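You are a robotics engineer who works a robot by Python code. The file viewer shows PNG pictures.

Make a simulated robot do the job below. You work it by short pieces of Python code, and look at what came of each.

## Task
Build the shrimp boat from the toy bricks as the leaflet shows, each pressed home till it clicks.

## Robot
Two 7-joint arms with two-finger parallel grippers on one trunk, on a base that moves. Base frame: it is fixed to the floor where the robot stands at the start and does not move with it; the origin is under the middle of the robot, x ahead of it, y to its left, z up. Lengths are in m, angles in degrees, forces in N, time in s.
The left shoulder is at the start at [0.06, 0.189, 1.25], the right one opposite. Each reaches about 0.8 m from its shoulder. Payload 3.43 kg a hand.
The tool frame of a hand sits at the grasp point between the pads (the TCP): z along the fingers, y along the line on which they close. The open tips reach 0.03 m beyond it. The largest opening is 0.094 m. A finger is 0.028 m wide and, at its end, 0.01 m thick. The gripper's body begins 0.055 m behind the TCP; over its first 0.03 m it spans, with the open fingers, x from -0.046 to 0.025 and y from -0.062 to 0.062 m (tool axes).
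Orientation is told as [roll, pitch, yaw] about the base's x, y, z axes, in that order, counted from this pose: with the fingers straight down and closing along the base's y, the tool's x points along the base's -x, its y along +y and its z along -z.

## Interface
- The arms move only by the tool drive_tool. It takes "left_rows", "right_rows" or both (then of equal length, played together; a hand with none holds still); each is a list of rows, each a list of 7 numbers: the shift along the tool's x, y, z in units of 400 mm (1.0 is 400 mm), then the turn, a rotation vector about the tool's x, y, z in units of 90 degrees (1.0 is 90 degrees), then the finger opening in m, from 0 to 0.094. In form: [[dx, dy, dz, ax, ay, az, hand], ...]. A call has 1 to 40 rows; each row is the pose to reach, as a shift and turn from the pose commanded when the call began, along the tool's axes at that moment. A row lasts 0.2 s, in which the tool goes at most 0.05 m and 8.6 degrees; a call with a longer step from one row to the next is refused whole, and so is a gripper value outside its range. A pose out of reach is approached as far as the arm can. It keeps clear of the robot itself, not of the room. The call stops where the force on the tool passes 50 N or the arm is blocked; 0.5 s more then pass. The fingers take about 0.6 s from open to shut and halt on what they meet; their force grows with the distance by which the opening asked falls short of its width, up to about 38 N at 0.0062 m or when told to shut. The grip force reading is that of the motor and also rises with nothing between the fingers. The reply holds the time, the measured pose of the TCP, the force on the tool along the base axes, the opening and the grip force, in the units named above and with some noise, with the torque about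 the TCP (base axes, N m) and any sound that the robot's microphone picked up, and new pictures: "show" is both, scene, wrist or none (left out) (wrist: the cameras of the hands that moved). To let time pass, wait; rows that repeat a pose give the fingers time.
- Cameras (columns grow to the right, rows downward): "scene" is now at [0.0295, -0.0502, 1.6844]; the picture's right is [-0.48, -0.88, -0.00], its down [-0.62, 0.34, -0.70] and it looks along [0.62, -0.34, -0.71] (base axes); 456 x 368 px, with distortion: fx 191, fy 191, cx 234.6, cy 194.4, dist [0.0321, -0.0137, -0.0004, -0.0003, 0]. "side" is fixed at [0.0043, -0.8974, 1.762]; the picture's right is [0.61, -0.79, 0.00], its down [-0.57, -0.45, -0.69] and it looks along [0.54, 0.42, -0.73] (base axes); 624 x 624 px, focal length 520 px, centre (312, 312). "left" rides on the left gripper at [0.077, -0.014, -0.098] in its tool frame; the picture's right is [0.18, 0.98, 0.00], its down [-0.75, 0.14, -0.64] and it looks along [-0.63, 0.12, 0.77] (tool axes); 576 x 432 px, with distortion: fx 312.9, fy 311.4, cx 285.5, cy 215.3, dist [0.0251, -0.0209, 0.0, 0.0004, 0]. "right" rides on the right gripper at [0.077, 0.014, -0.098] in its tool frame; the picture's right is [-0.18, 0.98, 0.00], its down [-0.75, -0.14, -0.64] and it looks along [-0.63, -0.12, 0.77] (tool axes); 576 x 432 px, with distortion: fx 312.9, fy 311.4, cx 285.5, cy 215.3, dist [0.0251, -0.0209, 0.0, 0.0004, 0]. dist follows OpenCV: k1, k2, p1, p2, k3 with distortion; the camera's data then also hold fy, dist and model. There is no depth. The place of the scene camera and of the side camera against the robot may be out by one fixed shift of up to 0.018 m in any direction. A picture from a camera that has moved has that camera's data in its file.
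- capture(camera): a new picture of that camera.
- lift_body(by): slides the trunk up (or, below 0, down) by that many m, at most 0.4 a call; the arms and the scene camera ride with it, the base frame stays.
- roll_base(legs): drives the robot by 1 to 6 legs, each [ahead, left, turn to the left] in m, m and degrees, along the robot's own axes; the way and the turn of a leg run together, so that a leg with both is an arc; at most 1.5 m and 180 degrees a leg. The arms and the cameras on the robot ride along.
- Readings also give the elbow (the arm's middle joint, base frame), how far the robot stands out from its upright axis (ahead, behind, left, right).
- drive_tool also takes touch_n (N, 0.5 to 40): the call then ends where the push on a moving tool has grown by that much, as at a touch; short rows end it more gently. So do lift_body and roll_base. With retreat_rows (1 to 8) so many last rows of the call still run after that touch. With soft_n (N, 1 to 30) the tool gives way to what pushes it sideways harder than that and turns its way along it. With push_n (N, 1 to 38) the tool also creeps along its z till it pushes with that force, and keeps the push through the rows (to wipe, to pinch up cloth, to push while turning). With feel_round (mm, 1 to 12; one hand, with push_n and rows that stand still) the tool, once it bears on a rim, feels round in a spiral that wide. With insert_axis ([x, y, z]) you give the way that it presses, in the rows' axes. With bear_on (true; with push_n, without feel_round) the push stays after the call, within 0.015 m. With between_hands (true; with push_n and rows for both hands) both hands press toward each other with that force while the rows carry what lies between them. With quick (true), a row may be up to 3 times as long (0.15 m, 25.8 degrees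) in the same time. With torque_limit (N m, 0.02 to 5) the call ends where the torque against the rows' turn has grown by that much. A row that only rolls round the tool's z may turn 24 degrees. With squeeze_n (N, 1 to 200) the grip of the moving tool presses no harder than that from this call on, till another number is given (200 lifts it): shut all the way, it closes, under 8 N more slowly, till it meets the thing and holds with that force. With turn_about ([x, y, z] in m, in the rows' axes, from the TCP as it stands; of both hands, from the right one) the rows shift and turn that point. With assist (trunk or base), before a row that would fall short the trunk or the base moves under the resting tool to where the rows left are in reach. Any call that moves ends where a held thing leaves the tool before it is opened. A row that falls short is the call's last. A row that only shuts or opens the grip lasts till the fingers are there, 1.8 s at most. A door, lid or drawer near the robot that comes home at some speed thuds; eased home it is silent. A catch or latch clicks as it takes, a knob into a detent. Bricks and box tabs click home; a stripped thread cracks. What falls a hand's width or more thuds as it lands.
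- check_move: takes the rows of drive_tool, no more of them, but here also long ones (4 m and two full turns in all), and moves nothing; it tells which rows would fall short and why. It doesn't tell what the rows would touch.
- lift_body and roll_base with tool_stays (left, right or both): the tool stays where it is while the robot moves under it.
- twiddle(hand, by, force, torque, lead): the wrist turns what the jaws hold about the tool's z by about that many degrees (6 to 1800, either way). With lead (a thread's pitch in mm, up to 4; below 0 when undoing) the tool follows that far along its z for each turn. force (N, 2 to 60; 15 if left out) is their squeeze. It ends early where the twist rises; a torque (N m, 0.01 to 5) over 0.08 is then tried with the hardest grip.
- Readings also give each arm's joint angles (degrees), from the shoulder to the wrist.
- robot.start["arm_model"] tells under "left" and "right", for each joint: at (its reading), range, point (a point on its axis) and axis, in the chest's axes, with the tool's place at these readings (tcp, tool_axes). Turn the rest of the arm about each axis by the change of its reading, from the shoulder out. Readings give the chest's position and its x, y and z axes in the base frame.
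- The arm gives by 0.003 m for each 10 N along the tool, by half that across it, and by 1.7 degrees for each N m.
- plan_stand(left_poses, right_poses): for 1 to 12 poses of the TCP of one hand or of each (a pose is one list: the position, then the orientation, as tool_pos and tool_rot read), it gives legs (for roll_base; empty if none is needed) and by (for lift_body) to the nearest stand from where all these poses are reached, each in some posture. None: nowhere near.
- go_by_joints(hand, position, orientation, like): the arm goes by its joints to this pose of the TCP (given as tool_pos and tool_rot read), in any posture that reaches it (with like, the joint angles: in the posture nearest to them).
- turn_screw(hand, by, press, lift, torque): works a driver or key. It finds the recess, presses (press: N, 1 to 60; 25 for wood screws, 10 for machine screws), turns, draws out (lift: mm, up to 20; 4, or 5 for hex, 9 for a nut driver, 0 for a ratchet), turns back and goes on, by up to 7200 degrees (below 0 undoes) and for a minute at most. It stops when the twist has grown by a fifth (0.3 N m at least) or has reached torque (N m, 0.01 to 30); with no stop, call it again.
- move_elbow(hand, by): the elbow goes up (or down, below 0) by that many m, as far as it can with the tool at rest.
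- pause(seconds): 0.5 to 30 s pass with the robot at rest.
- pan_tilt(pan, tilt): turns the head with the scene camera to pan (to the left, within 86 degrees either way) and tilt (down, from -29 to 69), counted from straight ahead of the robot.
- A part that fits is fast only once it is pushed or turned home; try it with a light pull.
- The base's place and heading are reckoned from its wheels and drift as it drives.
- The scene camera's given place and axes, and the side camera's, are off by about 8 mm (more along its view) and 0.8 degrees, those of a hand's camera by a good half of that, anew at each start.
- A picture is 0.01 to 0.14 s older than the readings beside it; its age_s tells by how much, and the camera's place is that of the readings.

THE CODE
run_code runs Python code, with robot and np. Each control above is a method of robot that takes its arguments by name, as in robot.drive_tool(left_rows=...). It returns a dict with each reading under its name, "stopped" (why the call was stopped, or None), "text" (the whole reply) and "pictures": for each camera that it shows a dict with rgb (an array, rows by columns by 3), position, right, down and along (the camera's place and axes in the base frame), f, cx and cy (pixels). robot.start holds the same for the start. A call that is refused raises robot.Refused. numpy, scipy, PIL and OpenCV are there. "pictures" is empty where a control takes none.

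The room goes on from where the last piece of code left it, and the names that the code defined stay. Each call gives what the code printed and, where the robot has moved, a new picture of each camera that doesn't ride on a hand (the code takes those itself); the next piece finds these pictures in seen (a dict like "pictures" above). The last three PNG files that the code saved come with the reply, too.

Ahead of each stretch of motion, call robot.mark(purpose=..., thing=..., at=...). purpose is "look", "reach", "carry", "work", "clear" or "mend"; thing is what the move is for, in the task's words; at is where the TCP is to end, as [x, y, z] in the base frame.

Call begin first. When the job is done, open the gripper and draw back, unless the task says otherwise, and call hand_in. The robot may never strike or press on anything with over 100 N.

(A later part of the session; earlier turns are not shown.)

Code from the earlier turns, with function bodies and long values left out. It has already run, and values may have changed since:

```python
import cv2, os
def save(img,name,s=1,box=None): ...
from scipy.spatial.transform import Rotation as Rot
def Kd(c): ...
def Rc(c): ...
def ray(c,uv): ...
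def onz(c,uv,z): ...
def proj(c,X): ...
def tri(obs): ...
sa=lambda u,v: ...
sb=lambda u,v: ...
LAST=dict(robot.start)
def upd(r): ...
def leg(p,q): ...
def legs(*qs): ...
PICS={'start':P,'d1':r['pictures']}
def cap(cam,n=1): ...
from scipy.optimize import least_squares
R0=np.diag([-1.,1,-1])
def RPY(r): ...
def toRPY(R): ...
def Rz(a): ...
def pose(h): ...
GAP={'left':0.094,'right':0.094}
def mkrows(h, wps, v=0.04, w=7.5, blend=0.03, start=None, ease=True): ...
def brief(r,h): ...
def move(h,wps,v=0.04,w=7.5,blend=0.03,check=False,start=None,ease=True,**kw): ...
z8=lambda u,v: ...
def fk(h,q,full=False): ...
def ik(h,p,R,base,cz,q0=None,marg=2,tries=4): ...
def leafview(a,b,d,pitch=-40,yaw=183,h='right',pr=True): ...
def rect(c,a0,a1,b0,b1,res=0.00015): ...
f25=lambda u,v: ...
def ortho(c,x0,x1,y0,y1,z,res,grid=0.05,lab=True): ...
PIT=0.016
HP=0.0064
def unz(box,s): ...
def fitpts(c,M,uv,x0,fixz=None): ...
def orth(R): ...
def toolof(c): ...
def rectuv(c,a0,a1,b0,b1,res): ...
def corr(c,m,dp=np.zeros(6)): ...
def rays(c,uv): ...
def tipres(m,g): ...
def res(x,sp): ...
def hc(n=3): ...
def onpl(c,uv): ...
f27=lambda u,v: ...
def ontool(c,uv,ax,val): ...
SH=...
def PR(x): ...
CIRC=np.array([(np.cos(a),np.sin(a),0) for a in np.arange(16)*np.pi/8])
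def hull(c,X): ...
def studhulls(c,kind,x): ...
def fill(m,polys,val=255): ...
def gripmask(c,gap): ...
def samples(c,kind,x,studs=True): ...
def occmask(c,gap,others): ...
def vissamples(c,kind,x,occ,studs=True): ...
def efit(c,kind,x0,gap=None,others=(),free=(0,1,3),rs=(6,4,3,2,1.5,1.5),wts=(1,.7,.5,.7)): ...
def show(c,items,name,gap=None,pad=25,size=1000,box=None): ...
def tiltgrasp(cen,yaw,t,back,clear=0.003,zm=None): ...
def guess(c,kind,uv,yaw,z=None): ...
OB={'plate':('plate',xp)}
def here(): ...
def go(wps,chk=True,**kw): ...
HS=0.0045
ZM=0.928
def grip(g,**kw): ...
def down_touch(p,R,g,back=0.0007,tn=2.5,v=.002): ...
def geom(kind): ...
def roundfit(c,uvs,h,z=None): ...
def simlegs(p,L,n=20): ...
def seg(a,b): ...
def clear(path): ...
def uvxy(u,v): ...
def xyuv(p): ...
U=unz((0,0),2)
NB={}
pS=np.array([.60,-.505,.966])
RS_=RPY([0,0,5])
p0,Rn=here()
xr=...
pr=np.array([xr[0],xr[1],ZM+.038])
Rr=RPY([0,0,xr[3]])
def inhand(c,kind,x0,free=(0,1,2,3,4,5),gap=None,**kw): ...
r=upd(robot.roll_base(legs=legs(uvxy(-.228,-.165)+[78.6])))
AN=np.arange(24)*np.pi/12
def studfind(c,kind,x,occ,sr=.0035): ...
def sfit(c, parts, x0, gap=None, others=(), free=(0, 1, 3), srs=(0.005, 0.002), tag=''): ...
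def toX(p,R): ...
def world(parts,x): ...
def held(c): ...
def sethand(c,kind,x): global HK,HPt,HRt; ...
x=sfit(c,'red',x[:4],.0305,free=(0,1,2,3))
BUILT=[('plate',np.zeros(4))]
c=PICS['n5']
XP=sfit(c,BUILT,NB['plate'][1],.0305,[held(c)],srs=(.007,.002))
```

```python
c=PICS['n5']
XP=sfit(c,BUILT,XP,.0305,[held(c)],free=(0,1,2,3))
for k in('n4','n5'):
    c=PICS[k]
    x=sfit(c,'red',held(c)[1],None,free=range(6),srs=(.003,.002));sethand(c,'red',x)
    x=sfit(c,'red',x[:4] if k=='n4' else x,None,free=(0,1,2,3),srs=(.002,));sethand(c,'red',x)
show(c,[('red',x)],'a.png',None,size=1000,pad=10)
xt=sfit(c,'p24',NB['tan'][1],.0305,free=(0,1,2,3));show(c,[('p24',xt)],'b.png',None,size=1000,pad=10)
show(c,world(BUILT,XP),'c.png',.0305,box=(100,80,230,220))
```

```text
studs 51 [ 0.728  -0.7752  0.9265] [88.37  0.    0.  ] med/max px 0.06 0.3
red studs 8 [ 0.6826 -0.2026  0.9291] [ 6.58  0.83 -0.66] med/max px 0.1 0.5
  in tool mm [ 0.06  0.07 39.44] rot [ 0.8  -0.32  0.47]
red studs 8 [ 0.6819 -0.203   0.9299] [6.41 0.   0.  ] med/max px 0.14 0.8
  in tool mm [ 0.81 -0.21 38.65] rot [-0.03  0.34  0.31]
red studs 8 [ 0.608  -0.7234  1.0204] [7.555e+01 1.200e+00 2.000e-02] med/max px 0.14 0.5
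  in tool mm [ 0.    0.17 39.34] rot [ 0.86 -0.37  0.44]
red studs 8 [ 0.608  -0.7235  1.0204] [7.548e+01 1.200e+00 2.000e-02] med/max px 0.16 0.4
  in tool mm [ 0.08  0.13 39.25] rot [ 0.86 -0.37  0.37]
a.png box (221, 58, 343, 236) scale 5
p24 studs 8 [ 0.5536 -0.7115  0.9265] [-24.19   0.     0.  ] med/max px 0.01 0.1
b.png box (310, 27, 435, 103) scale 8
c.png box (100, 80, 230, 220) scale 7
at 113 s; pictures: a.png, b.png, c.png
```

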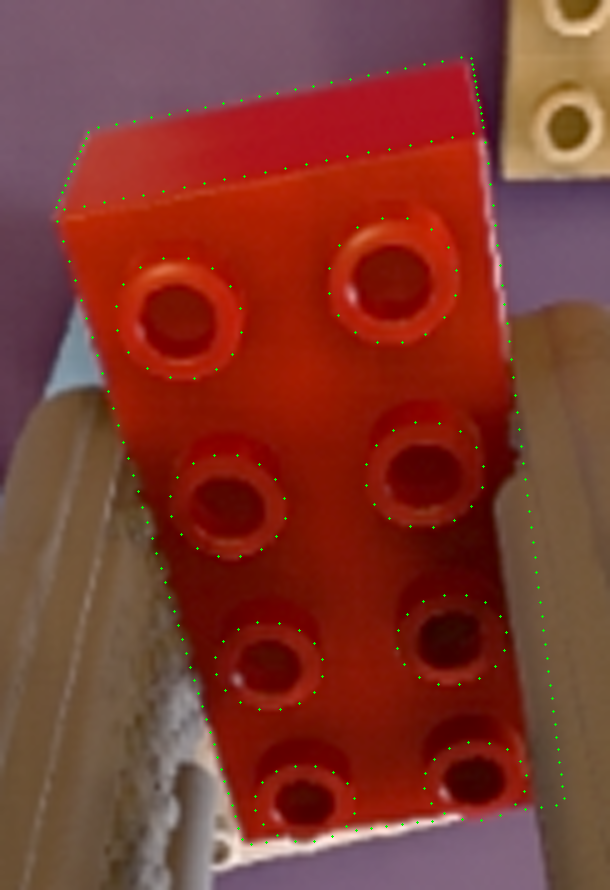

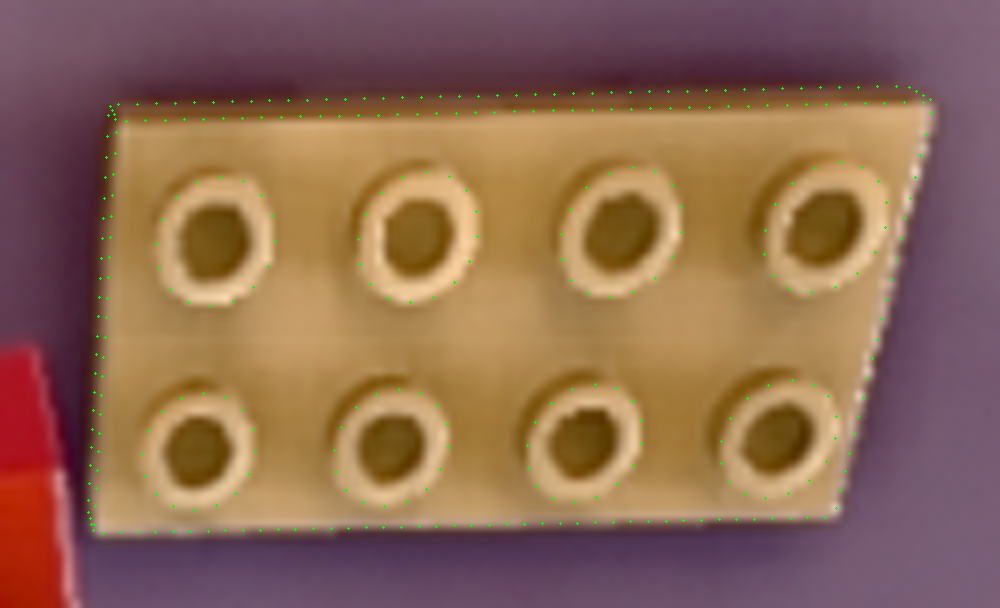

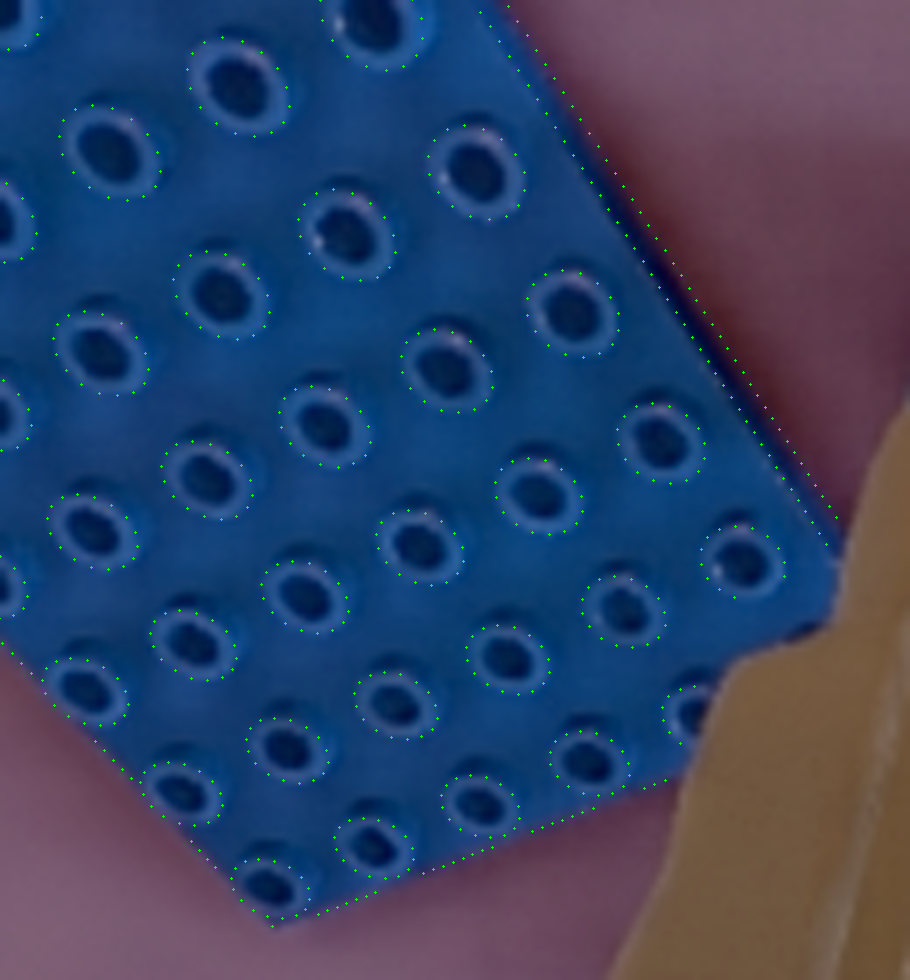

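```python
HS=0.004;RS=0.0046
c=PICS['n5'];XP=sfit(c,BUILT,XP,.0305,[held(c)],free=(0,1,2,3));ZM=XP[2]
HPt=np.array([.0003,0,.0386]);HRt=R0@Rot.from_euler('xyz',[0,0.1,0.25],degrees=True).as_matrix()
def slot(col,z,yaw=0):return np.array([(6-col)*PIT,0,HP+z,yaw])
def target(xl):
    p,R=PR(world([(HK,xl)],XP)[0][1]);Rt=R@HRt.T;return p-Rt@HPt,Rt
def look(xl,name='a.png',free=(0,1,2,3),srs=(.004,.002),size=1100):
    global XP
    c=hc();PICS['k%d'%len(PICS)]=c;g=LAST['right_finger_gap']
    XP=sfit(c,BUILT,XP,g,[held(c)],free=free,srs=srs,tag='model')
    p,R=target(xl);print('to go mm (plate axes)',(Rz(XP[3]).T@(p-c['tp'])*1000).round(2),'deg',np.degrees(Rz(XP[3]).T@Rot.from_matrix(R@c['tR'].T).as_rotvec()).round(2))
    if name:show(c,world(BUILT,XP)+[held(c)],name,g,size=size)
    return c
SL=slot(3,0)
p,R=target(SL);print(p,toRPY(R))
robot.mark(purpose='carry',thing='red 2x4 brick',at=p.tolist())
go([(p+[0,0,.045],R,0),(p+[0,0,.009],R,0)],v=.03,blend=.02)
c=look(SL)
```

```text
studs 51 [ 0.728  -0.7752  0.927 ] [88.38  0.    0.  ] med/max px 0.05 0.3
[ 0.72940106 -0.72695862  0.9719958 ] [ 4.36331372e-04 -9.99990481e-02  8.81284284e+01]
time=115.3; tool_pos=[0.7266, -0.7305, 0.9838]; tool_rot=[0.0, -0.3, 88.0]; contact_force=[0.3, 0.4, 0.3]; torque=[0.0, 0.0, 0.01]; finger_gap=0.0304; finger_force=38.0; joint angles=[84.8, 65.4, 23.4, 54.4, 0.6, 36.6, -94.7]; elbow=[0.5373, -0.7127, 1.3877]; chest position=[0.0399, -0.7007, 1.3512]; stopped=None
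  EXTRA: ["right joints allow a turn about the tool's z of: [260.0, -70.0]"]
model studs 14 [ 0.7277 -0.7764  0.928 ] [88.23  0.    0.  ] med/max px 0.15 0.8
to go mm (plate axes) [ 3.18  0.04 -8.67] deg [ 0.05  0.31 -0.03]
a.png box (109, 0, 418, 251) scale 3
at 115 s; pictures: scene, side, a.png
```

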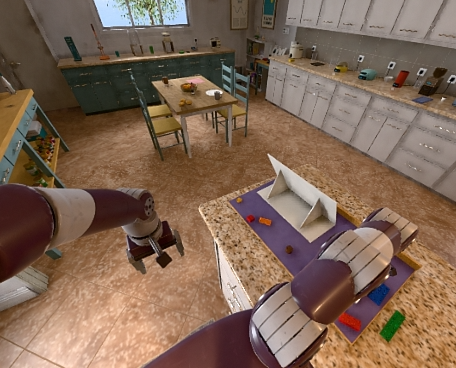

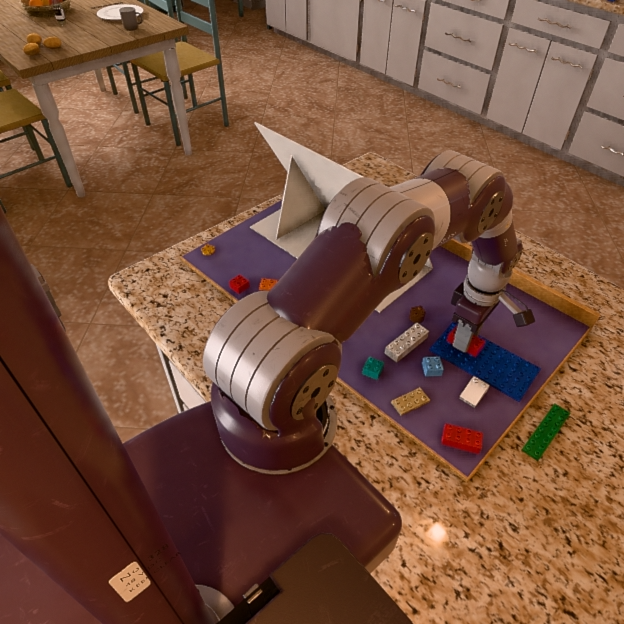

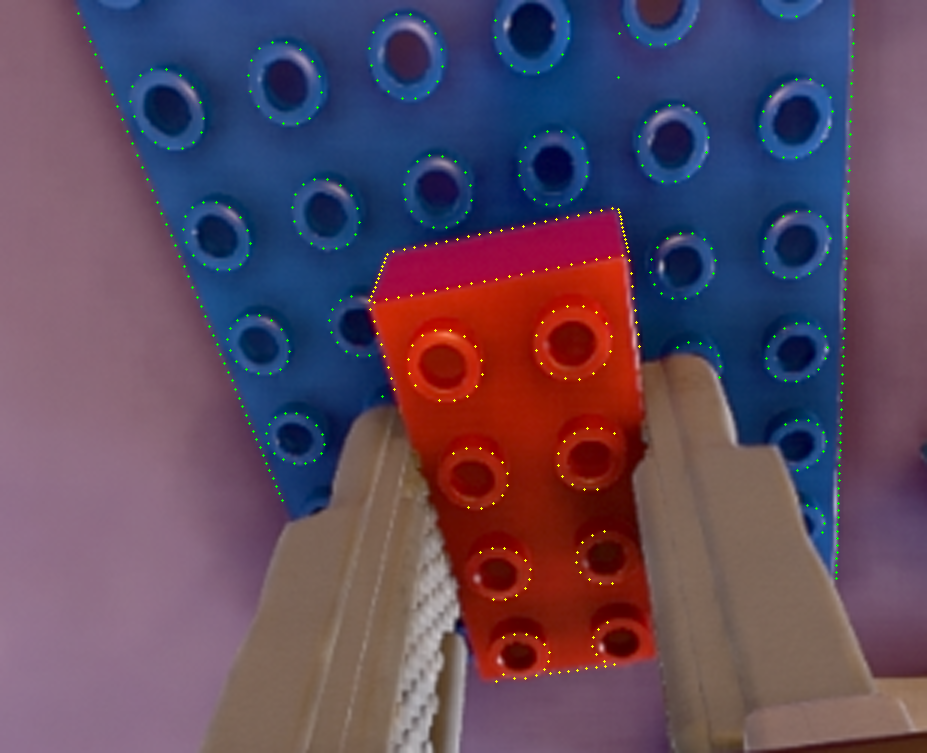

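```python
def nudge(xl,h):
    p,R=target(xl);return go([(p+[0,0,h],R,0)],chk=False,v=.004,ease=False)
nudge(SL,.0058)
c=look(SL,name=None)
```

```text
time=115.9; tool_pos=[0.7286, -0.7279, 0.98]; tool_rot=[0.1, -0.4, 88.0]; contact_force=[-0.1, 1.2, -0.1]; torque=[-0.02, -0.05, 0.01]; finger_gap=0.0304; finger_force=38.6; joint angles=[84.4, 66.2, 23.1, 53.9, 0.6, 36.8, -94.3]; elbow=[0.5394, -0.7078, 1.3815]; chest position=[0.0401, -0.7007, 1.3512]; stopped=None
  EXTRA: ["right joints allow a turn about the tool's z of: [260.0, -70.0]"]
model studs 14 [ 0.7268 -0.7755  0.9279] [88.31  0.    0.  ] med/max px 0.14 0.8
to go mm (plate axes) [-0.34  0.99 -5.61] deg [-0.15  0.2  -0.05]
at 116 s; pictures: scene, side
```

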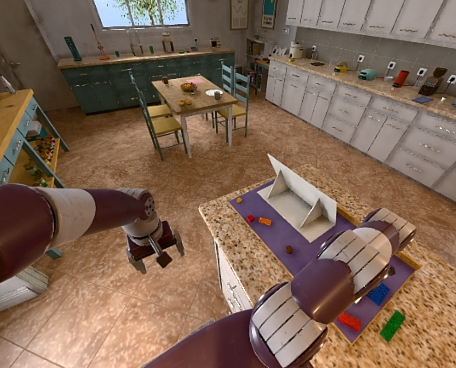

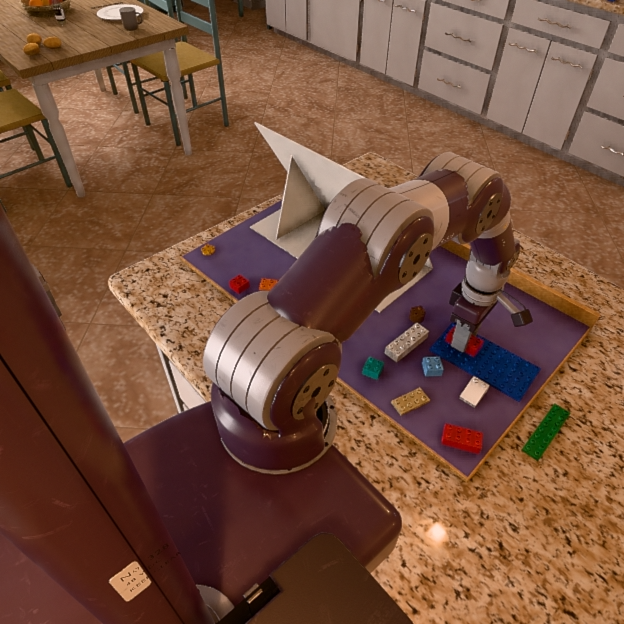

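```python
p,R=target(SL)
robot.mark(purpose='work',thing='red 2x4 brick',at=p.tolist())
go([(p+[0,0,.0048],R,0),(p+[0,0,-.001],R,0)],chk=False,v=.0015,blend=.0001,ease=False,touch_n=4)
c=look(SL)
```

```text
time=117.4; tool_pos=[0.7283, -0.7275, 0.9773]; tool_rot=[0.0, 0.3, 88.0]; contact_force=[0.2, -0.8, -0.4]; torque=[0.06, 0.0, -0.04]; finger_gap=0.0304; finger_force=38.1; joint angles=[84.1, 66.3, 23.3, 53.9, -0.5, 36.4, -93.0]; elbow=[0.5372, -0.7064, 1.379]; chest position=[0.04, -0.7008, 1.3511]; stopped=stopped in row 5 (right hand): the force on the tool changed by as much as was asked; the commanded pose now lies on the row's line, as far along as the tool got
  EXTRA: ["right joints allow a turn about the tool's z of: [260.0, -70.0]", "stopped in row 5 (right hand): the force on the tool changed by as much as was asked; the commanded pose now lies on the row's line, as far along as the tool got"]
model studs 13 [ 0.7267 -0.7764  0.9278] [88.26  0.    0.  ] med/max px 0.19 0.8
to go mm (plate axes) [-0.26 -0.   -3.37] deg [-0.09 -0.45  0.02]
a.png box (104, 0, 420, 268) scale 3
at 117 s; pictures: scene, side, a.png
```

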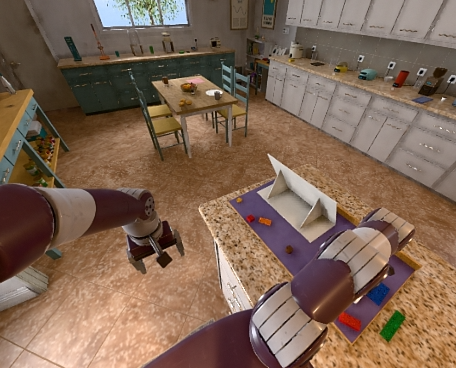

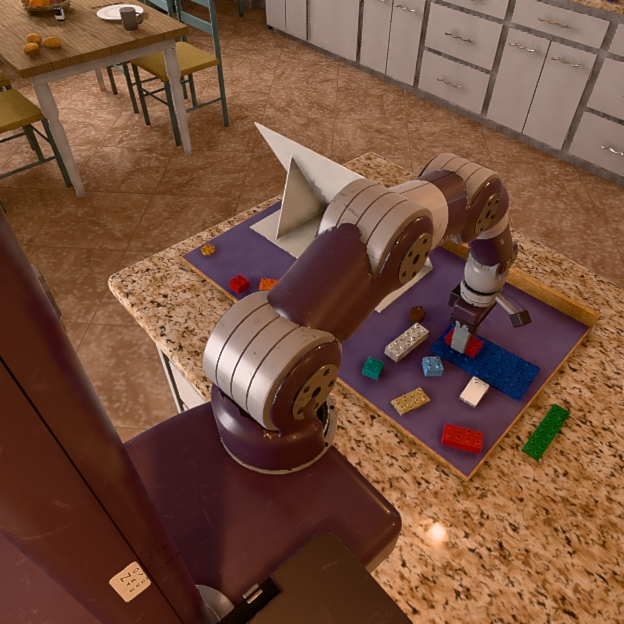

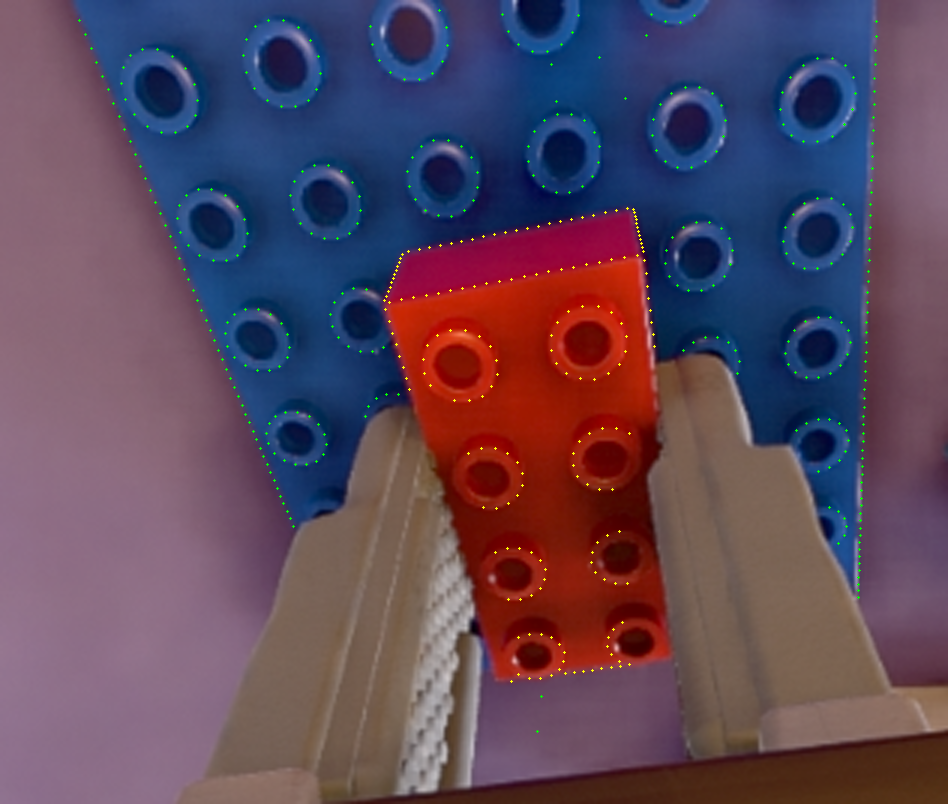

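```python
def push(n,rows=6,**kw):
    r=upd(robot.drive_tool(right_rows=[[0,0,0,0,0,0,GAP['right']]]*rows,push_n=n,**kw));brief(r,'right');return r
r=push(30)
c=look(SL)
x=sfit(c,HK,held(c)[1],None,free=(0,1,2,3),srs=(.004,.002));print('brick vs seat',(Rz(XP[3]).T@(x[:3]-world([(HK,SL)],XP)[0][1][:3])*1000).round(2))
```

```text
time=118.7; tool_pos=[0.7275, -0.7279, 0.9735]; tool_rot=[-0.3, 0.1, 88.0]; contact_force=[-4.0, 3.0, 30.0]; torque=[0.19, 0.3, 0.03]; finger_gap=0.0304; finger_force=37.7; joint angles=[84.3, 68.3, 22.4, 52.2, -0.1, 36.9, -93.6]; elbow=[0.5394, -0.7087, 1.3732]; chest position=[0.0354, -0.7007, 1.3513]; stopped=None
  EXTRA: ['left_mean force: [-0.09, 0.06, 0.1]', 'right_mean force: [-1.45, 2.16, 19.21]', "right joints allow a turn about the tool's z of: [260.0, -70.0]", 'heard: click']
model studs 13 [ 0.7275 -0.7757  0.9285] [88.13  0.    0.  ] med/max px 0.14 0.6
to go mm (plate axes) [-0.13 -0.19  0.09] deg [ 0.26 -0.24 -0.01]
a.png box (101, 0, 424, 254) scale 3
red studs 8 [ 0.7291 -0.7281  0.9352] [88.07 -0.26  0.24] med/max px 0.12 0.6
brick vs seat [-0.35 -0.12  0.31]
at 119 s; pictures: scene, side, a.png
```

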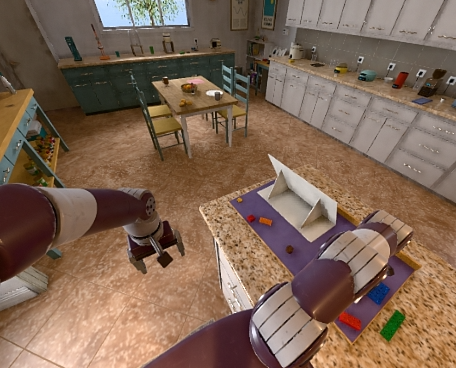

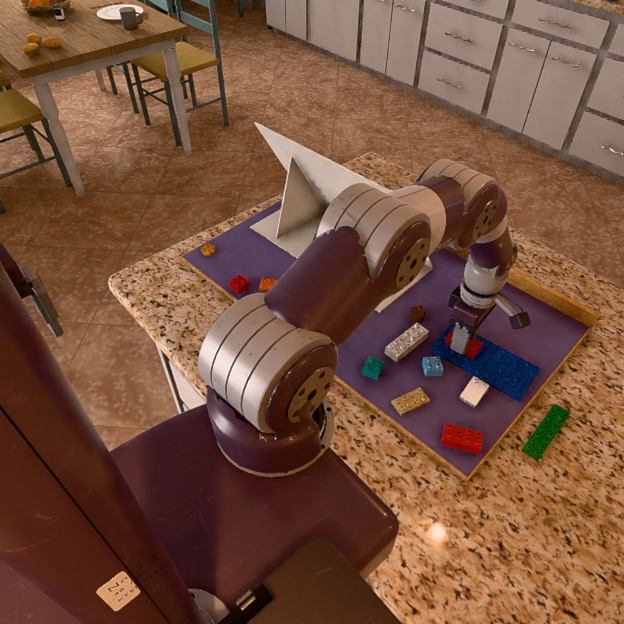

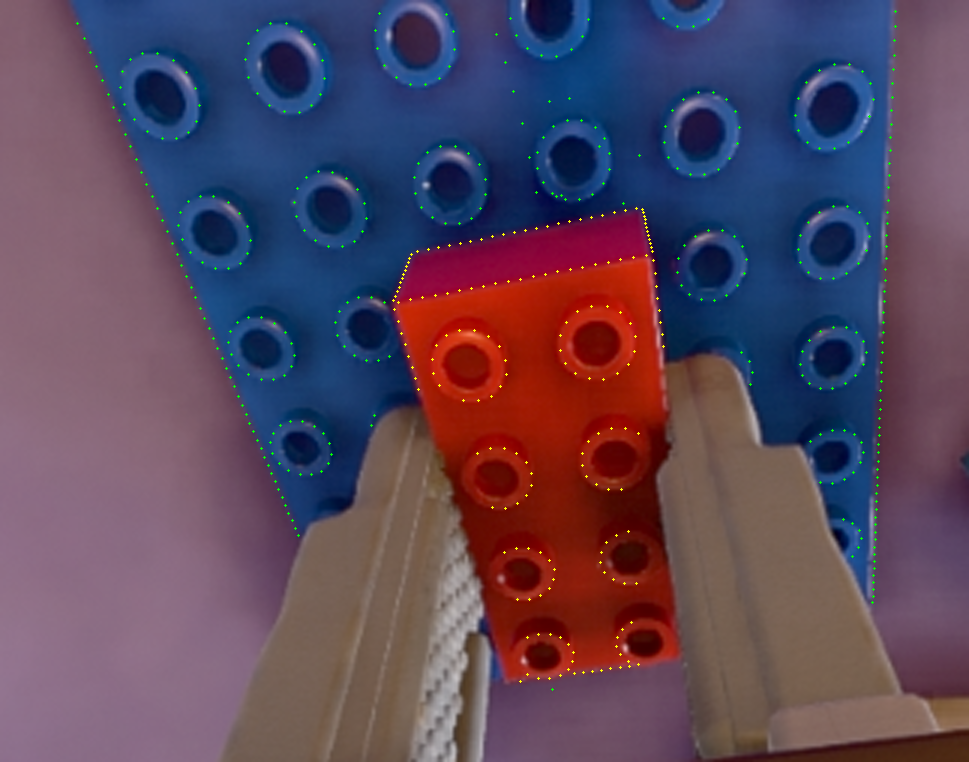

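```python
robot.mark(purpose='clear',thing='red 2x4 brick',at=(p+[0,0,.05]).tolist())
r=upd(robot.drive_tool(right_rows=[[0,0,-.002/.4,0,0,0,0]]));brief(r,'right')
```

```text
time=119.2; tool_pos=[0.7275, -0.7279, 0.9735]; tool_rot=[-0.2, 0.1, 88.0]; contact_force=[-3.5, 2.7, 24.8]; torque=[0.15, 0.17, -0.03]; finger_gap=0.0304; finger_force=38.5; joint angles=[84.3, 68.1, 22.6, 52.4, -0.1, 36.8, -93.6]; elbow=[0.5395, -0.7069, 1.375]; chest position=[0.0369, -0.6995, 1.3509]; stopped=None
  EXTRA: ["right joints allow a turn about the tool's z of: [260.0, -70.0]"]
at 119 s; pictures: scene, side
```

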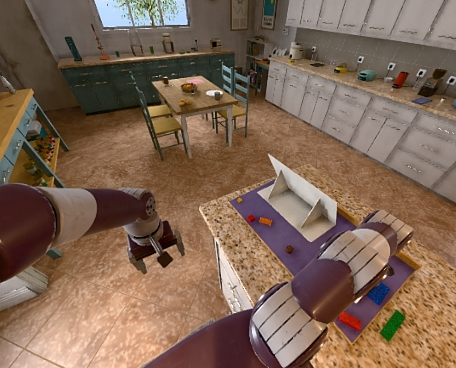

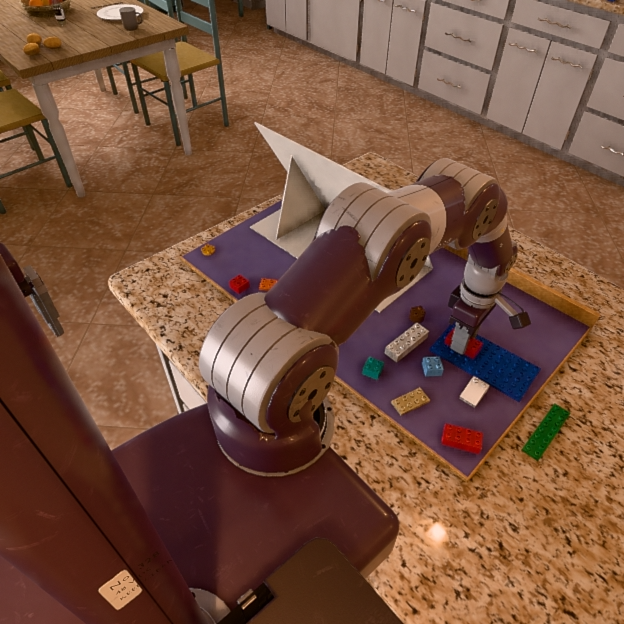

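```python
r=upd(robot.drive_tool(right_rows=[[0,0,-.006/.4,0,0,0,0],[0,0,-.0105/.4,0,0,0,0]]));brief(r,'right')
c=look(SL,name=None)
```

```text
time=119.9; tool_pos=[0.7275, -0.7279, 0.9735]; tool_rot=[-0.2, 0.1, 88.0]; contact_force=[-1.0, 0.1, 6.0]; torque=[0.18, -0.17, 0.01]; finger_gap=0.0304; finger_force=38.1; joint angles=[84.2, 66.8, 23.3, 53.6, -0.2, 36.0, -93.4]; elbow=[0.5369, -0.709, 1.3775]; chest position=[0.0401, -0.7019, 1.3493]; stopped=None
  EXTRA: ["right joints allow a turn about the tool's z of: [260.0, -70.0]"]
model studs 13 [ 0.7275 -0.7757  0.9284] [88.1  0.   0. ] med/max px 0.17 0.7
to go mm (plate axes) [-0.13 -0.19  0.02] deg [ 0.24 -0.25 -0.05]
at 120 s; pictures: scene, side
```

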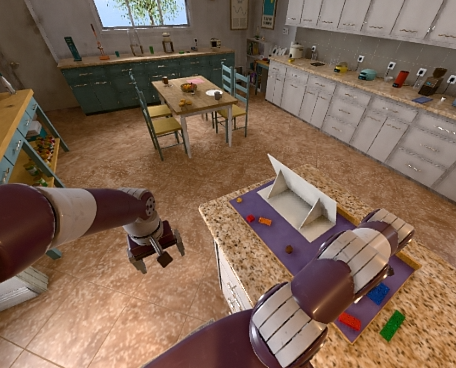

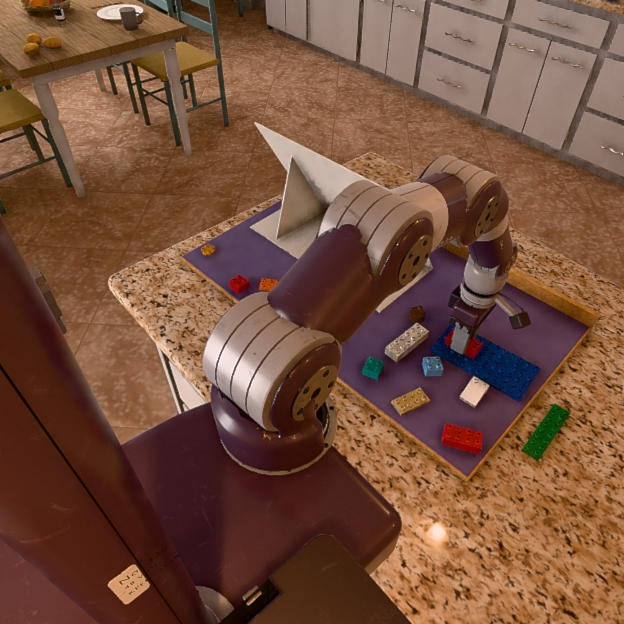

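```python
r=upd(robot.drive_tool(right_rows=[[0,0,-.0045/.4,0,0,0,0]]));brief(r,'right')
c=look(SL,name=None)
```

```text
time=120.5; tool_pos=[0.7279, -0.7264, 0.9762]; tool_rot=[0.0, 0.3, 88.0]; contact_force=[0.4, -0.4, 0.0]; torque=[0.04, 0.02, -0.04]; finger_gap=0.0304; finger_force=37.4; joint angles=[84.1, 66.2, 23.4, 54.1, -0.5, 36.1, -93.1]; elbow=[0.539, -0.7066, 1.3817]; chest position=[0.0405, -0.7014, 1.3501]; stopped=None
  EXTRA: ["right joints allow a turn about the tool's z of: [260.0, -70.0]"]
model studs 13 [ 0.7269 -0.7755  0.931 ] [88.21  0.    0.  ] med/max px 0.15 0.7
to go mm (plate axes) [-0.23 -0.04  0.08] deg [-0.02 -0.42 -0.09]
at 121 s; pictures: scene, side
```

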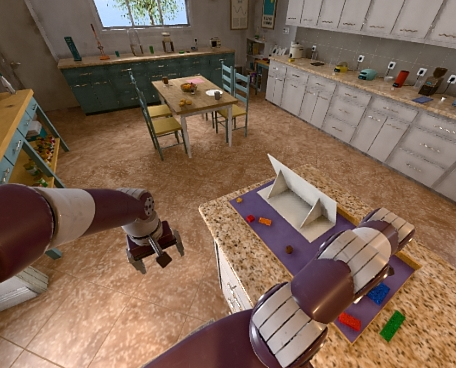

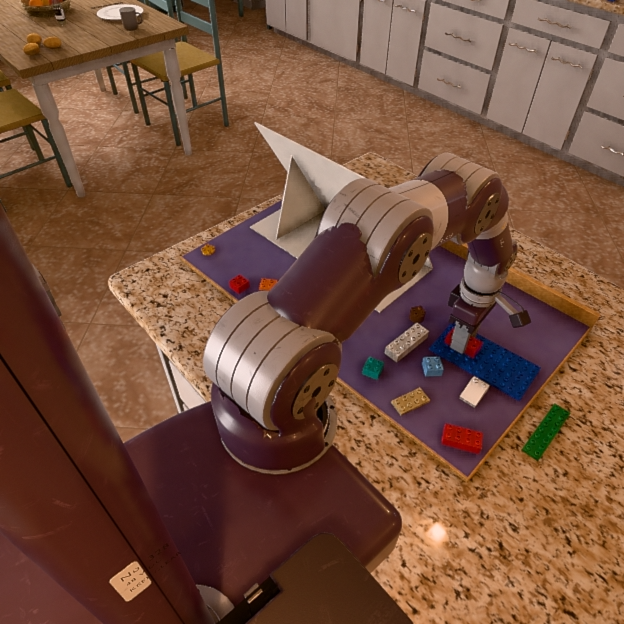

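```python
r=upd(robot.drive_tool(right_rows=[[0,0,.0028/.4,0,0,0,0],[0,0,.0028/.4,0,0,0,0],[0,0,.0028/.4,0,0,0,.044]]));GAP['right']=.044;brief(r,'right')
BUILT.append(('red',SL));ZM=.928;XP[2]=ZM
def hover(thing,kind,x,tyaw,h=.039,up=.05,via=None,lift=.05,g=.044):
    p0,Rn=here();pr=np.array([x[0],x[1],x[2]+h]);Rr=RPY([0,0,tyaw])
    robot.mark(purpose='reach',thing=thing,at=pr.tolist())
    go([(p0+[0,0,lift],Rn,None)]+(via or [])+[(pr+[0,0,up],Rr,g)],blend=.02)
    c=hc();PICS['k%d'%len(PICS)]=c;return c
c=hover('red 2x4 brick','red',[.54,-.825,ZM],110)
xr=efit(c,'red',[.54,-.825,ZM,110],.044,rs=(10,6,4,3,2));xr=sfit(c,'red',xr,.044,free=(0,1,2,3));show(c,[('red',xr)],'a.png',.044,size=700)
```

```text
time=121.4; tool_pos=[0.7277, -0.7272, 0.9729]; tool_rot=[0.0, 0.2, 88.1]; contact_force=[-0.4, 0.6, 0.6]; torque=[-0.01, 0.0, 0.0]; finger_gap=0.0445; finger_force=0.1; joint angles=[84.2, 66.9, 23.3, 53.7, -0.3, 36.0, -93.4]; elbow=[0.5368, -0.7095, 1.3783]; chest position=[0.0404, -0.7015, 1.3501]; stopped=None
  EXTRA: ['left_mean force: [0.39, 0.15, 0.32]', 'right_mean force: [-0.18, -0.13, 0.62]', "right joints allow a turn about the tool's z of: [260.0, -70.0]"]
time=123.5; tool_pos=[0.5379, -0.8277, 1.0188]; tool_rot=[-0.1, 0.3, 110.0]; contact_force=[0.8, -0.4, -0.7]; torque=[-0.01, 0.01, 0.0]; finger_gap=0.0445; finger_force=0.0; joint angles=[104.8, 33.3, 44.2, 91.6, -0.7, 10.6, -135.5]; elbow=[0.4591, -0.7894, 1.4857]; chest position=[0.0386, -0.7023, 1.3519]; stopped=None
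  EXTRA: ["right joints allow a turn about the tool's z of: [310.0, -30.0]"]
red fit [ 0.5377 -0.8206  0.928 ] [110.56] n 277 med px 0.22
red studs 8 [ 0.5377 -0.8206  0.9281] [110.54   0.     0.  ] med/max px 0.04 0.2
a.png box (222, 31, 348, 206) scale 4
at 123 s; pictures: scene, side, a.png
```

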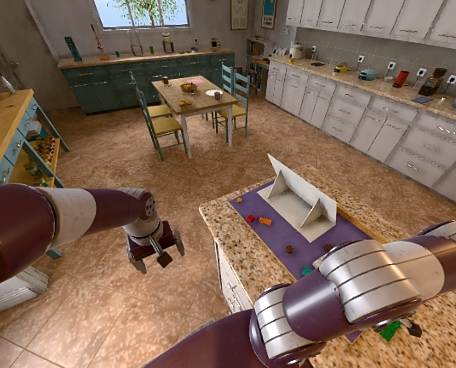

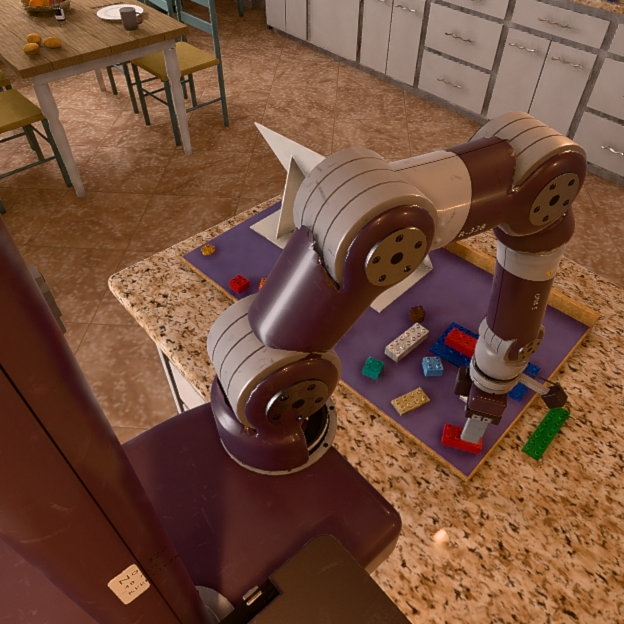

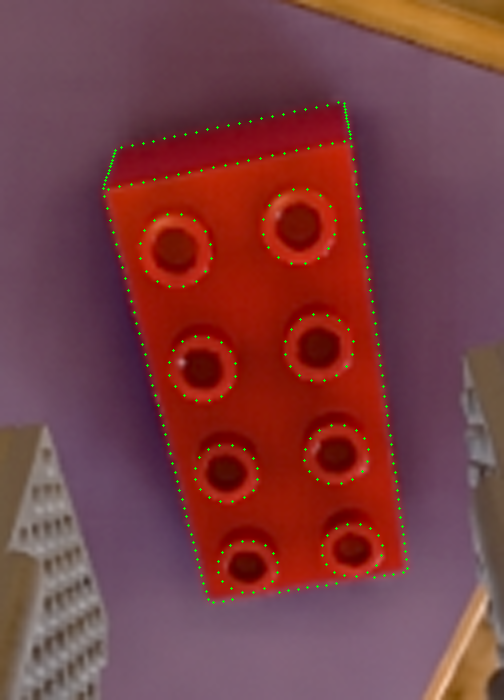

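```python
def pick(kind,x,tyaw,h=.0385,off=(0,0),g=None):
    g=g or GAP['right']
    pr=np.array([x[0],x[1],x[2]+h])+Rz(x[3])@[off[0],off[1],0];Rr=RPY([0,0,tyaw])
    go([(pr+[0,0,.022],Rr,g),(pr,Rr,g)],v=.015,blend=.008)
    assert LAST['stopped'] is None and abs(LAST['right_contact_force'][2])<4
    grip(0);assert LAST['right_finger_gap']>.027
    return measure_held(kind,x)
def measure_held(kind,x):
    c=hc();PICS['k%d'%len(PICS)]=c;x=np.array(x[:4],float)
    x[:3]-=c['tR'][:,1]*((x[:3]-c['tp'])@c['tR'][:,1])
    y=sfit(c,kind,x,None,free=(0,1,2,3),srs=(.004,.002));sethand(c,kind,y)
    if SH[kind][3]!='cyl':
        e=efit(c,kind,y[:4],.0305,free=(0,1,2,3),rs=(2,1.5,1.5));print('  edge-stud mm',(c['tR'].T@(e[:3]-y[:3])*1000).round(2))
    show(c,[(kind,y)],'b.png',None,size=600,pad=12);return c
c=pick('red',xr,xr[3])
SL=slot(7,0);p,R=target(SL);ax=Rz(XP[3])[:,0]
robot.mark(purpose='carry',thing='red 2x4 brick',at=p.tolist())
go([(c['tp']+[0,0,.05],c['tR'],0),(p-ax*.007+[0,0,.045],R,0),(p-ax*.007+[0,0,.011],R,0)],v=.035,blend=.018)
c=look(SL)
```

```text
time=125.0; tool_pos=[0.5355, -0.821, 0.9684]; tool_rot=[-0.2, -0.3, 110.5]; contact_force=[0.5, 0.6, 0.4]; torque=[-0.03, 0.03, 0.02]; finger_gap=0.0445; finger_force=0.1; joint angles=[104.0, 42.3, 45.8, 85.6, 2.1, 6.2, -138.0]; elbow=[0.4759, -0.7942, 1.4384]; chest position=[0.0386, -0.7024, 1.3519]; stopped=None
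  EXTRA: ["right joints allow a turn about the tool's z of: [360.0, -30.0]"]
time=125.8; tool_pos=[0.5352, -0.8201, 0.9677]; tool_rot=[-0.2, -0.3, 110.5]; contact_force=[-0.3, 0.5, 0.3]; torque=[-0.01, -0.08, 0.0]; finger_gap=0.0303; finger_force=37.7; joint angles=[104.1, 42.3, 45.8, 85.7, 1.9, 6.3, -137.9]; elbow=[0.4755, -0.7931, 1.4383]; chest position=[0.0387, -0.7025, 1.3519]; stopped=None
  EXTRA: ['left_mean force: [-0.32, 0.26, 0.03]', 'right_mean force: [0.03, 0.11, 0.64]', "right joints allow a turn about the tool's z of: [360.0, -30.0]"]
red studs 8 [ 0.5379 -0.8213  0.9305] [110.6   0.    0. ] med/max px 0.21 0.6
  in tool mm [ 1.31 -0.12 37.77] rot [0.09 0.23 0.05]
red fit [ 0.5378 -0.8206  0.9292] [110.74] n 177 med px 0.23
  edge-stud mm [-0.67 -0.07  1.22]
b.png box (218, 55, 345, 238) scale 3
time=128.1; tool_pos=[0.7234, -0.7975, 0.982]; tool_rot=[-0.2, -0.3, 88.3]; contact_force=[0.0, 0.7, -0.5]; torque=[-0.03, 0.02, -0.02]; finger_gap=0.0303; finger_force=38.0; joint angles=[92.3, 67.1, 22.0, 52.7, 0.6, 38.1, -102.4]; elbow=[0.5319, -0.7529, 1.3829]; chest position=[0.0406, -0.7012, 1.3505]; stopped=None
  EXTRA: ["right joints allow a turn about the tool's z of: [270.0, -70.0]"]
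model studs 14 [ 0.7258 -0.7748  0.928 ] [88.35  0.    0.  ] med/max px 0.2 0.9
to go mm (plate axes) [ 5.98 -1.47 -9.34] deg [-0.01  0.03  0.06]
a.png box (105, 0, 413, 281) scale 3
at 128 s; pictures: scene, side, b.png, a.png
```

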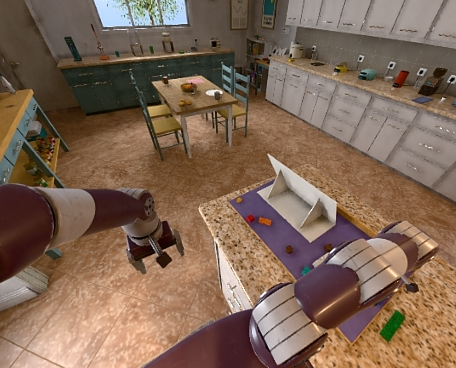

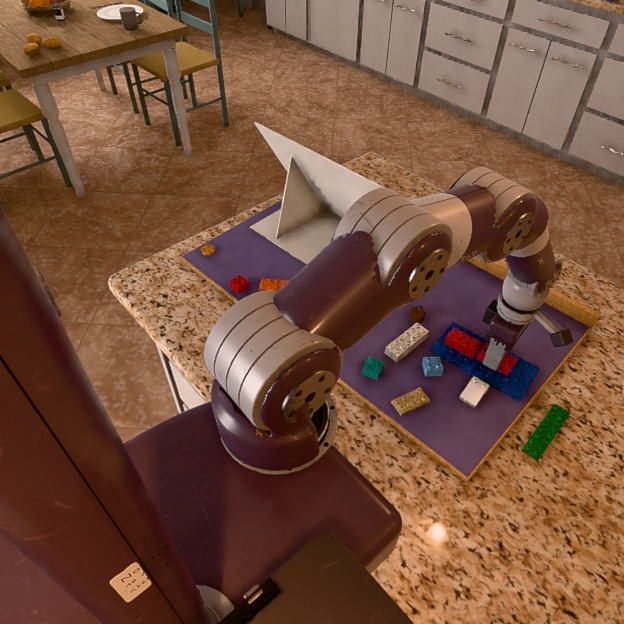

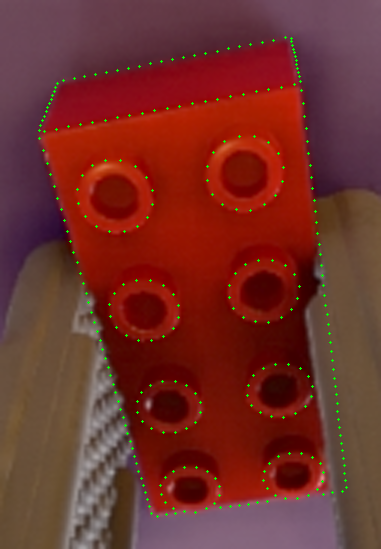

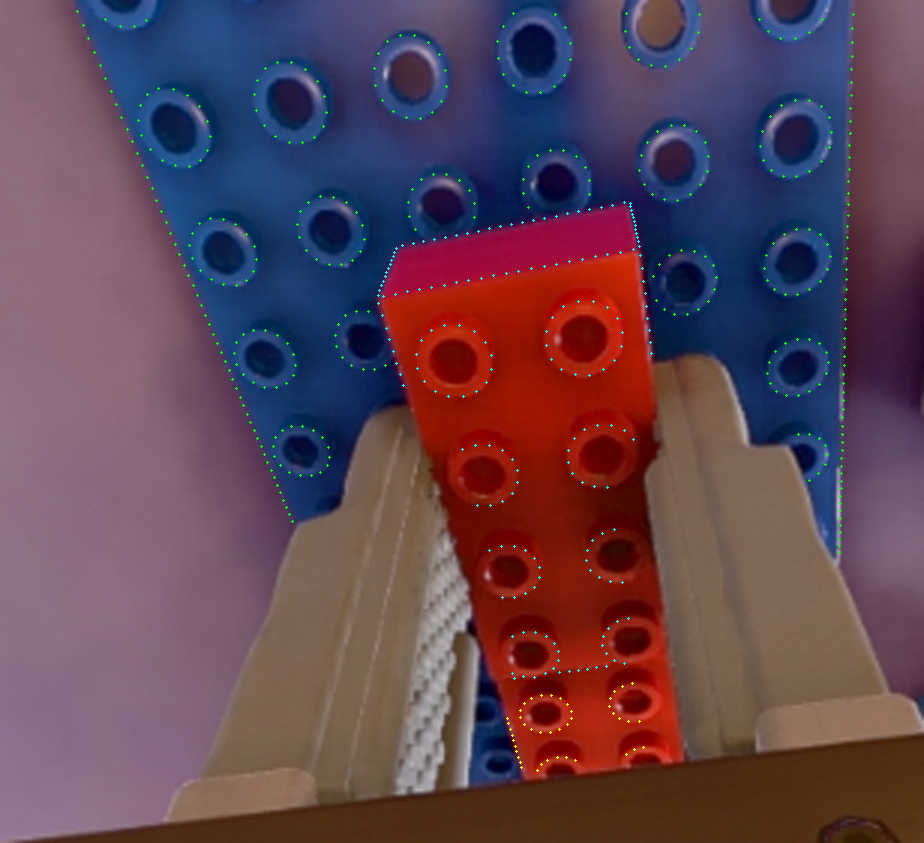

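```python
HPt=HPt+[-.00055,0,.001]
def settle(xl,h=.0055,bias=(0,0)):
    p,R=target(xl);p=p+Rz(XP[3])@[bias[0],bias[1],0]
    return go([(p+[0,0,h],R,0),(p+[0,0,-.001],R,0)],chk=False,v=.002,blend=.0001,ease=False,touch_n=4)
settle(SL,bias=(-.0002,0))
c=look(SL,name=None)
```

```text
time=129.8; tool_pos=[0.7251, -0.7933, 0.9775]; tool_rot=[-0.2, -0.3, 88.4]; contact_force=[-0.4, -0.6, 0.5]; torque=[0.01, 0.02, 0.0]; finger_gap=0.0303; finger_force=37.8; joint angles=[91.8, 68.3, 21.6, 51.7, 0.6, 38.3, -101.9]; elbow=[0.5337, -0.7502, 1.3762]; chest position=[0.0406, -0.7011, 1.3504]; stopped=stopped in row 6 (right hand): the force on the tool changed by as much as was asked; the commanded pose now lies on the row's line, as far along as the tool got
  EXTRA: ["right joints allow a turn about the tool's z of: [270.0, -70.0]", "stopped in row 6 (right hand): the force on the tool changed by as much as was asked; the commanded pose now lies on the row's line, as far along as the tool got"]
model studs 14 [ 0.7264 -0.7749  0.9277] [88.39  0.    0.  ] med/max px 0.13 0.9
to go mm (plate axes) [ 1.16  0.47 -3.65] deg [-0.05  0.09 -0.01]
at 130 s; pictures: scene, side
```

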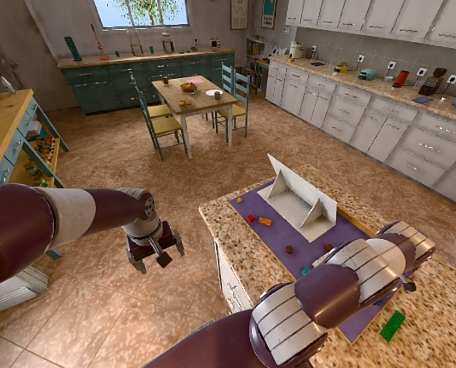

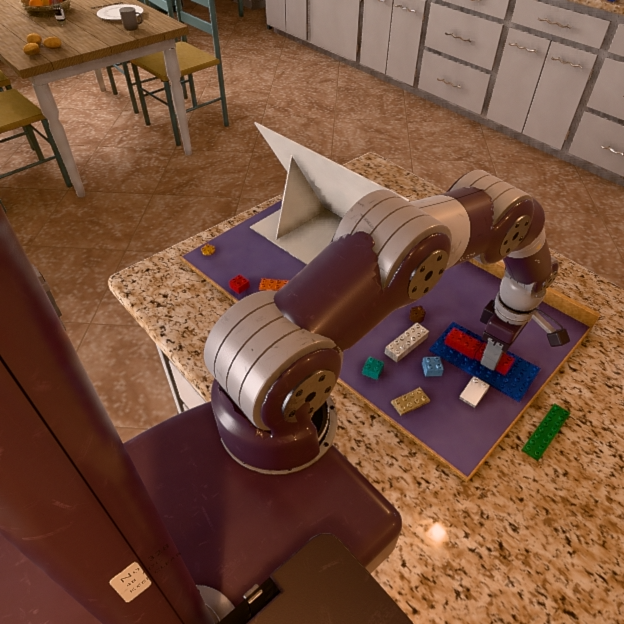

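```python
def shift(xl,c,dz=0,gain=1.0):
    p,R=target(xl);d=(p-c['tp'])*gain;d[2]=dz
    r=upd(robot.drive_tool(right_rows=[[float(v) for v in c['tR'].T@d/.4]+[0,0,0,0]]));brief(r,'right')
def lat(xl,c):return np.linalg.norm((target(xl)[0]-c['tp'])[:2])
def seatcheck(c,xl):
    x=sfit(c,HK,held(c)[1],None,free=(0,1,2,3),srs=(.004,.002));print('brick vs seat',(Rz(XP[3]).T@(x[:3]-world([(HK,xl)],XP)[0][1][:3])*1000).round(2))
shift(SL,c);c=look(SL,name=None)
if lat(SL,c)<.0008:
    robot.mark(purpose='work',thing='red 2x4 brick',at=target(SL)[0].tolist())
    r=push(30);c=look(SL);seatcheck(c,SL)
```

```text
time=130.4; tool_pos=[0.725, -0.7922, 0.9775]; tool_rot=[-0.1, -0.3, 88.4]; contact_force=[-1.3, 0.1, 0.4]; torque=[-0.04, 0.02, 0.0]; finger_gap=0.0303; finger_force=37.6; joint angles=[91.6, 68.4, 21.5, 51.6, 0.5, 38.4, -101.7]; elbow=[0.5337, -0.7502, 1.3762]; chest position=[0.0403, -0.7012, 1.3505]; stopped=None
  EXTRA: ["right joints allow a turn about the tool's z of: [270.0, -70.0]"]
model studs 14 [ 0.7281 -0.7746  0.9282] [88.43  0.    0.  ] med/max px 0.23 0.9
to go mm (plate axes) [ 0.42  0.61 -3.62] deg [-0.1   0.02  0.07]
time=131.7; tool_pos=[0.7262, -0.7911, 0.9723]; tool_rot=[-0.2, -0.2, 88.3]; contact_force=[-6.2, 1.2, 28.1]; torque=[-0.04, 0.39, -0.09]; finger_gap=0.0303; finger_force=38.2; joint angles=[91.5, 70.9, 20.4, 49.5, 0.3, 39.3, -101.4]; elbow=[0.5343, -0.7488, 1.3646]; chest position=[0.0349, -0.6999, 1.3507]; stopped=None
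  EXTRA: ['left_mean force: [0.06, 0.37, -0.07]', 'right_mean force: [-4.01, -0.13, 17.9]', "right joints allow a turn about the tool's z of: [270.0, -70.0]", 'heard: click']
model studs 14 [ 0.728  -0.7756  0.9283] [88.44  0.    0.  ] med/max px 0.19 0.5
to go mm (plate axes) [-0.31 -0.01  0.5 ] deg [ 0.03 -0.03  0.04]
a.png box (100, 0, 424, 281) scale 3
red studs 8 [ 0.7275 -0.7919  0.9353] [ 8.844e+01 -3.000e-02  3.000e-02] med/max px 0.16 0.9
brick vs seat [-0.35  0.1   0.6 ]
at 132 s; pictures: scene, side, a.png
```

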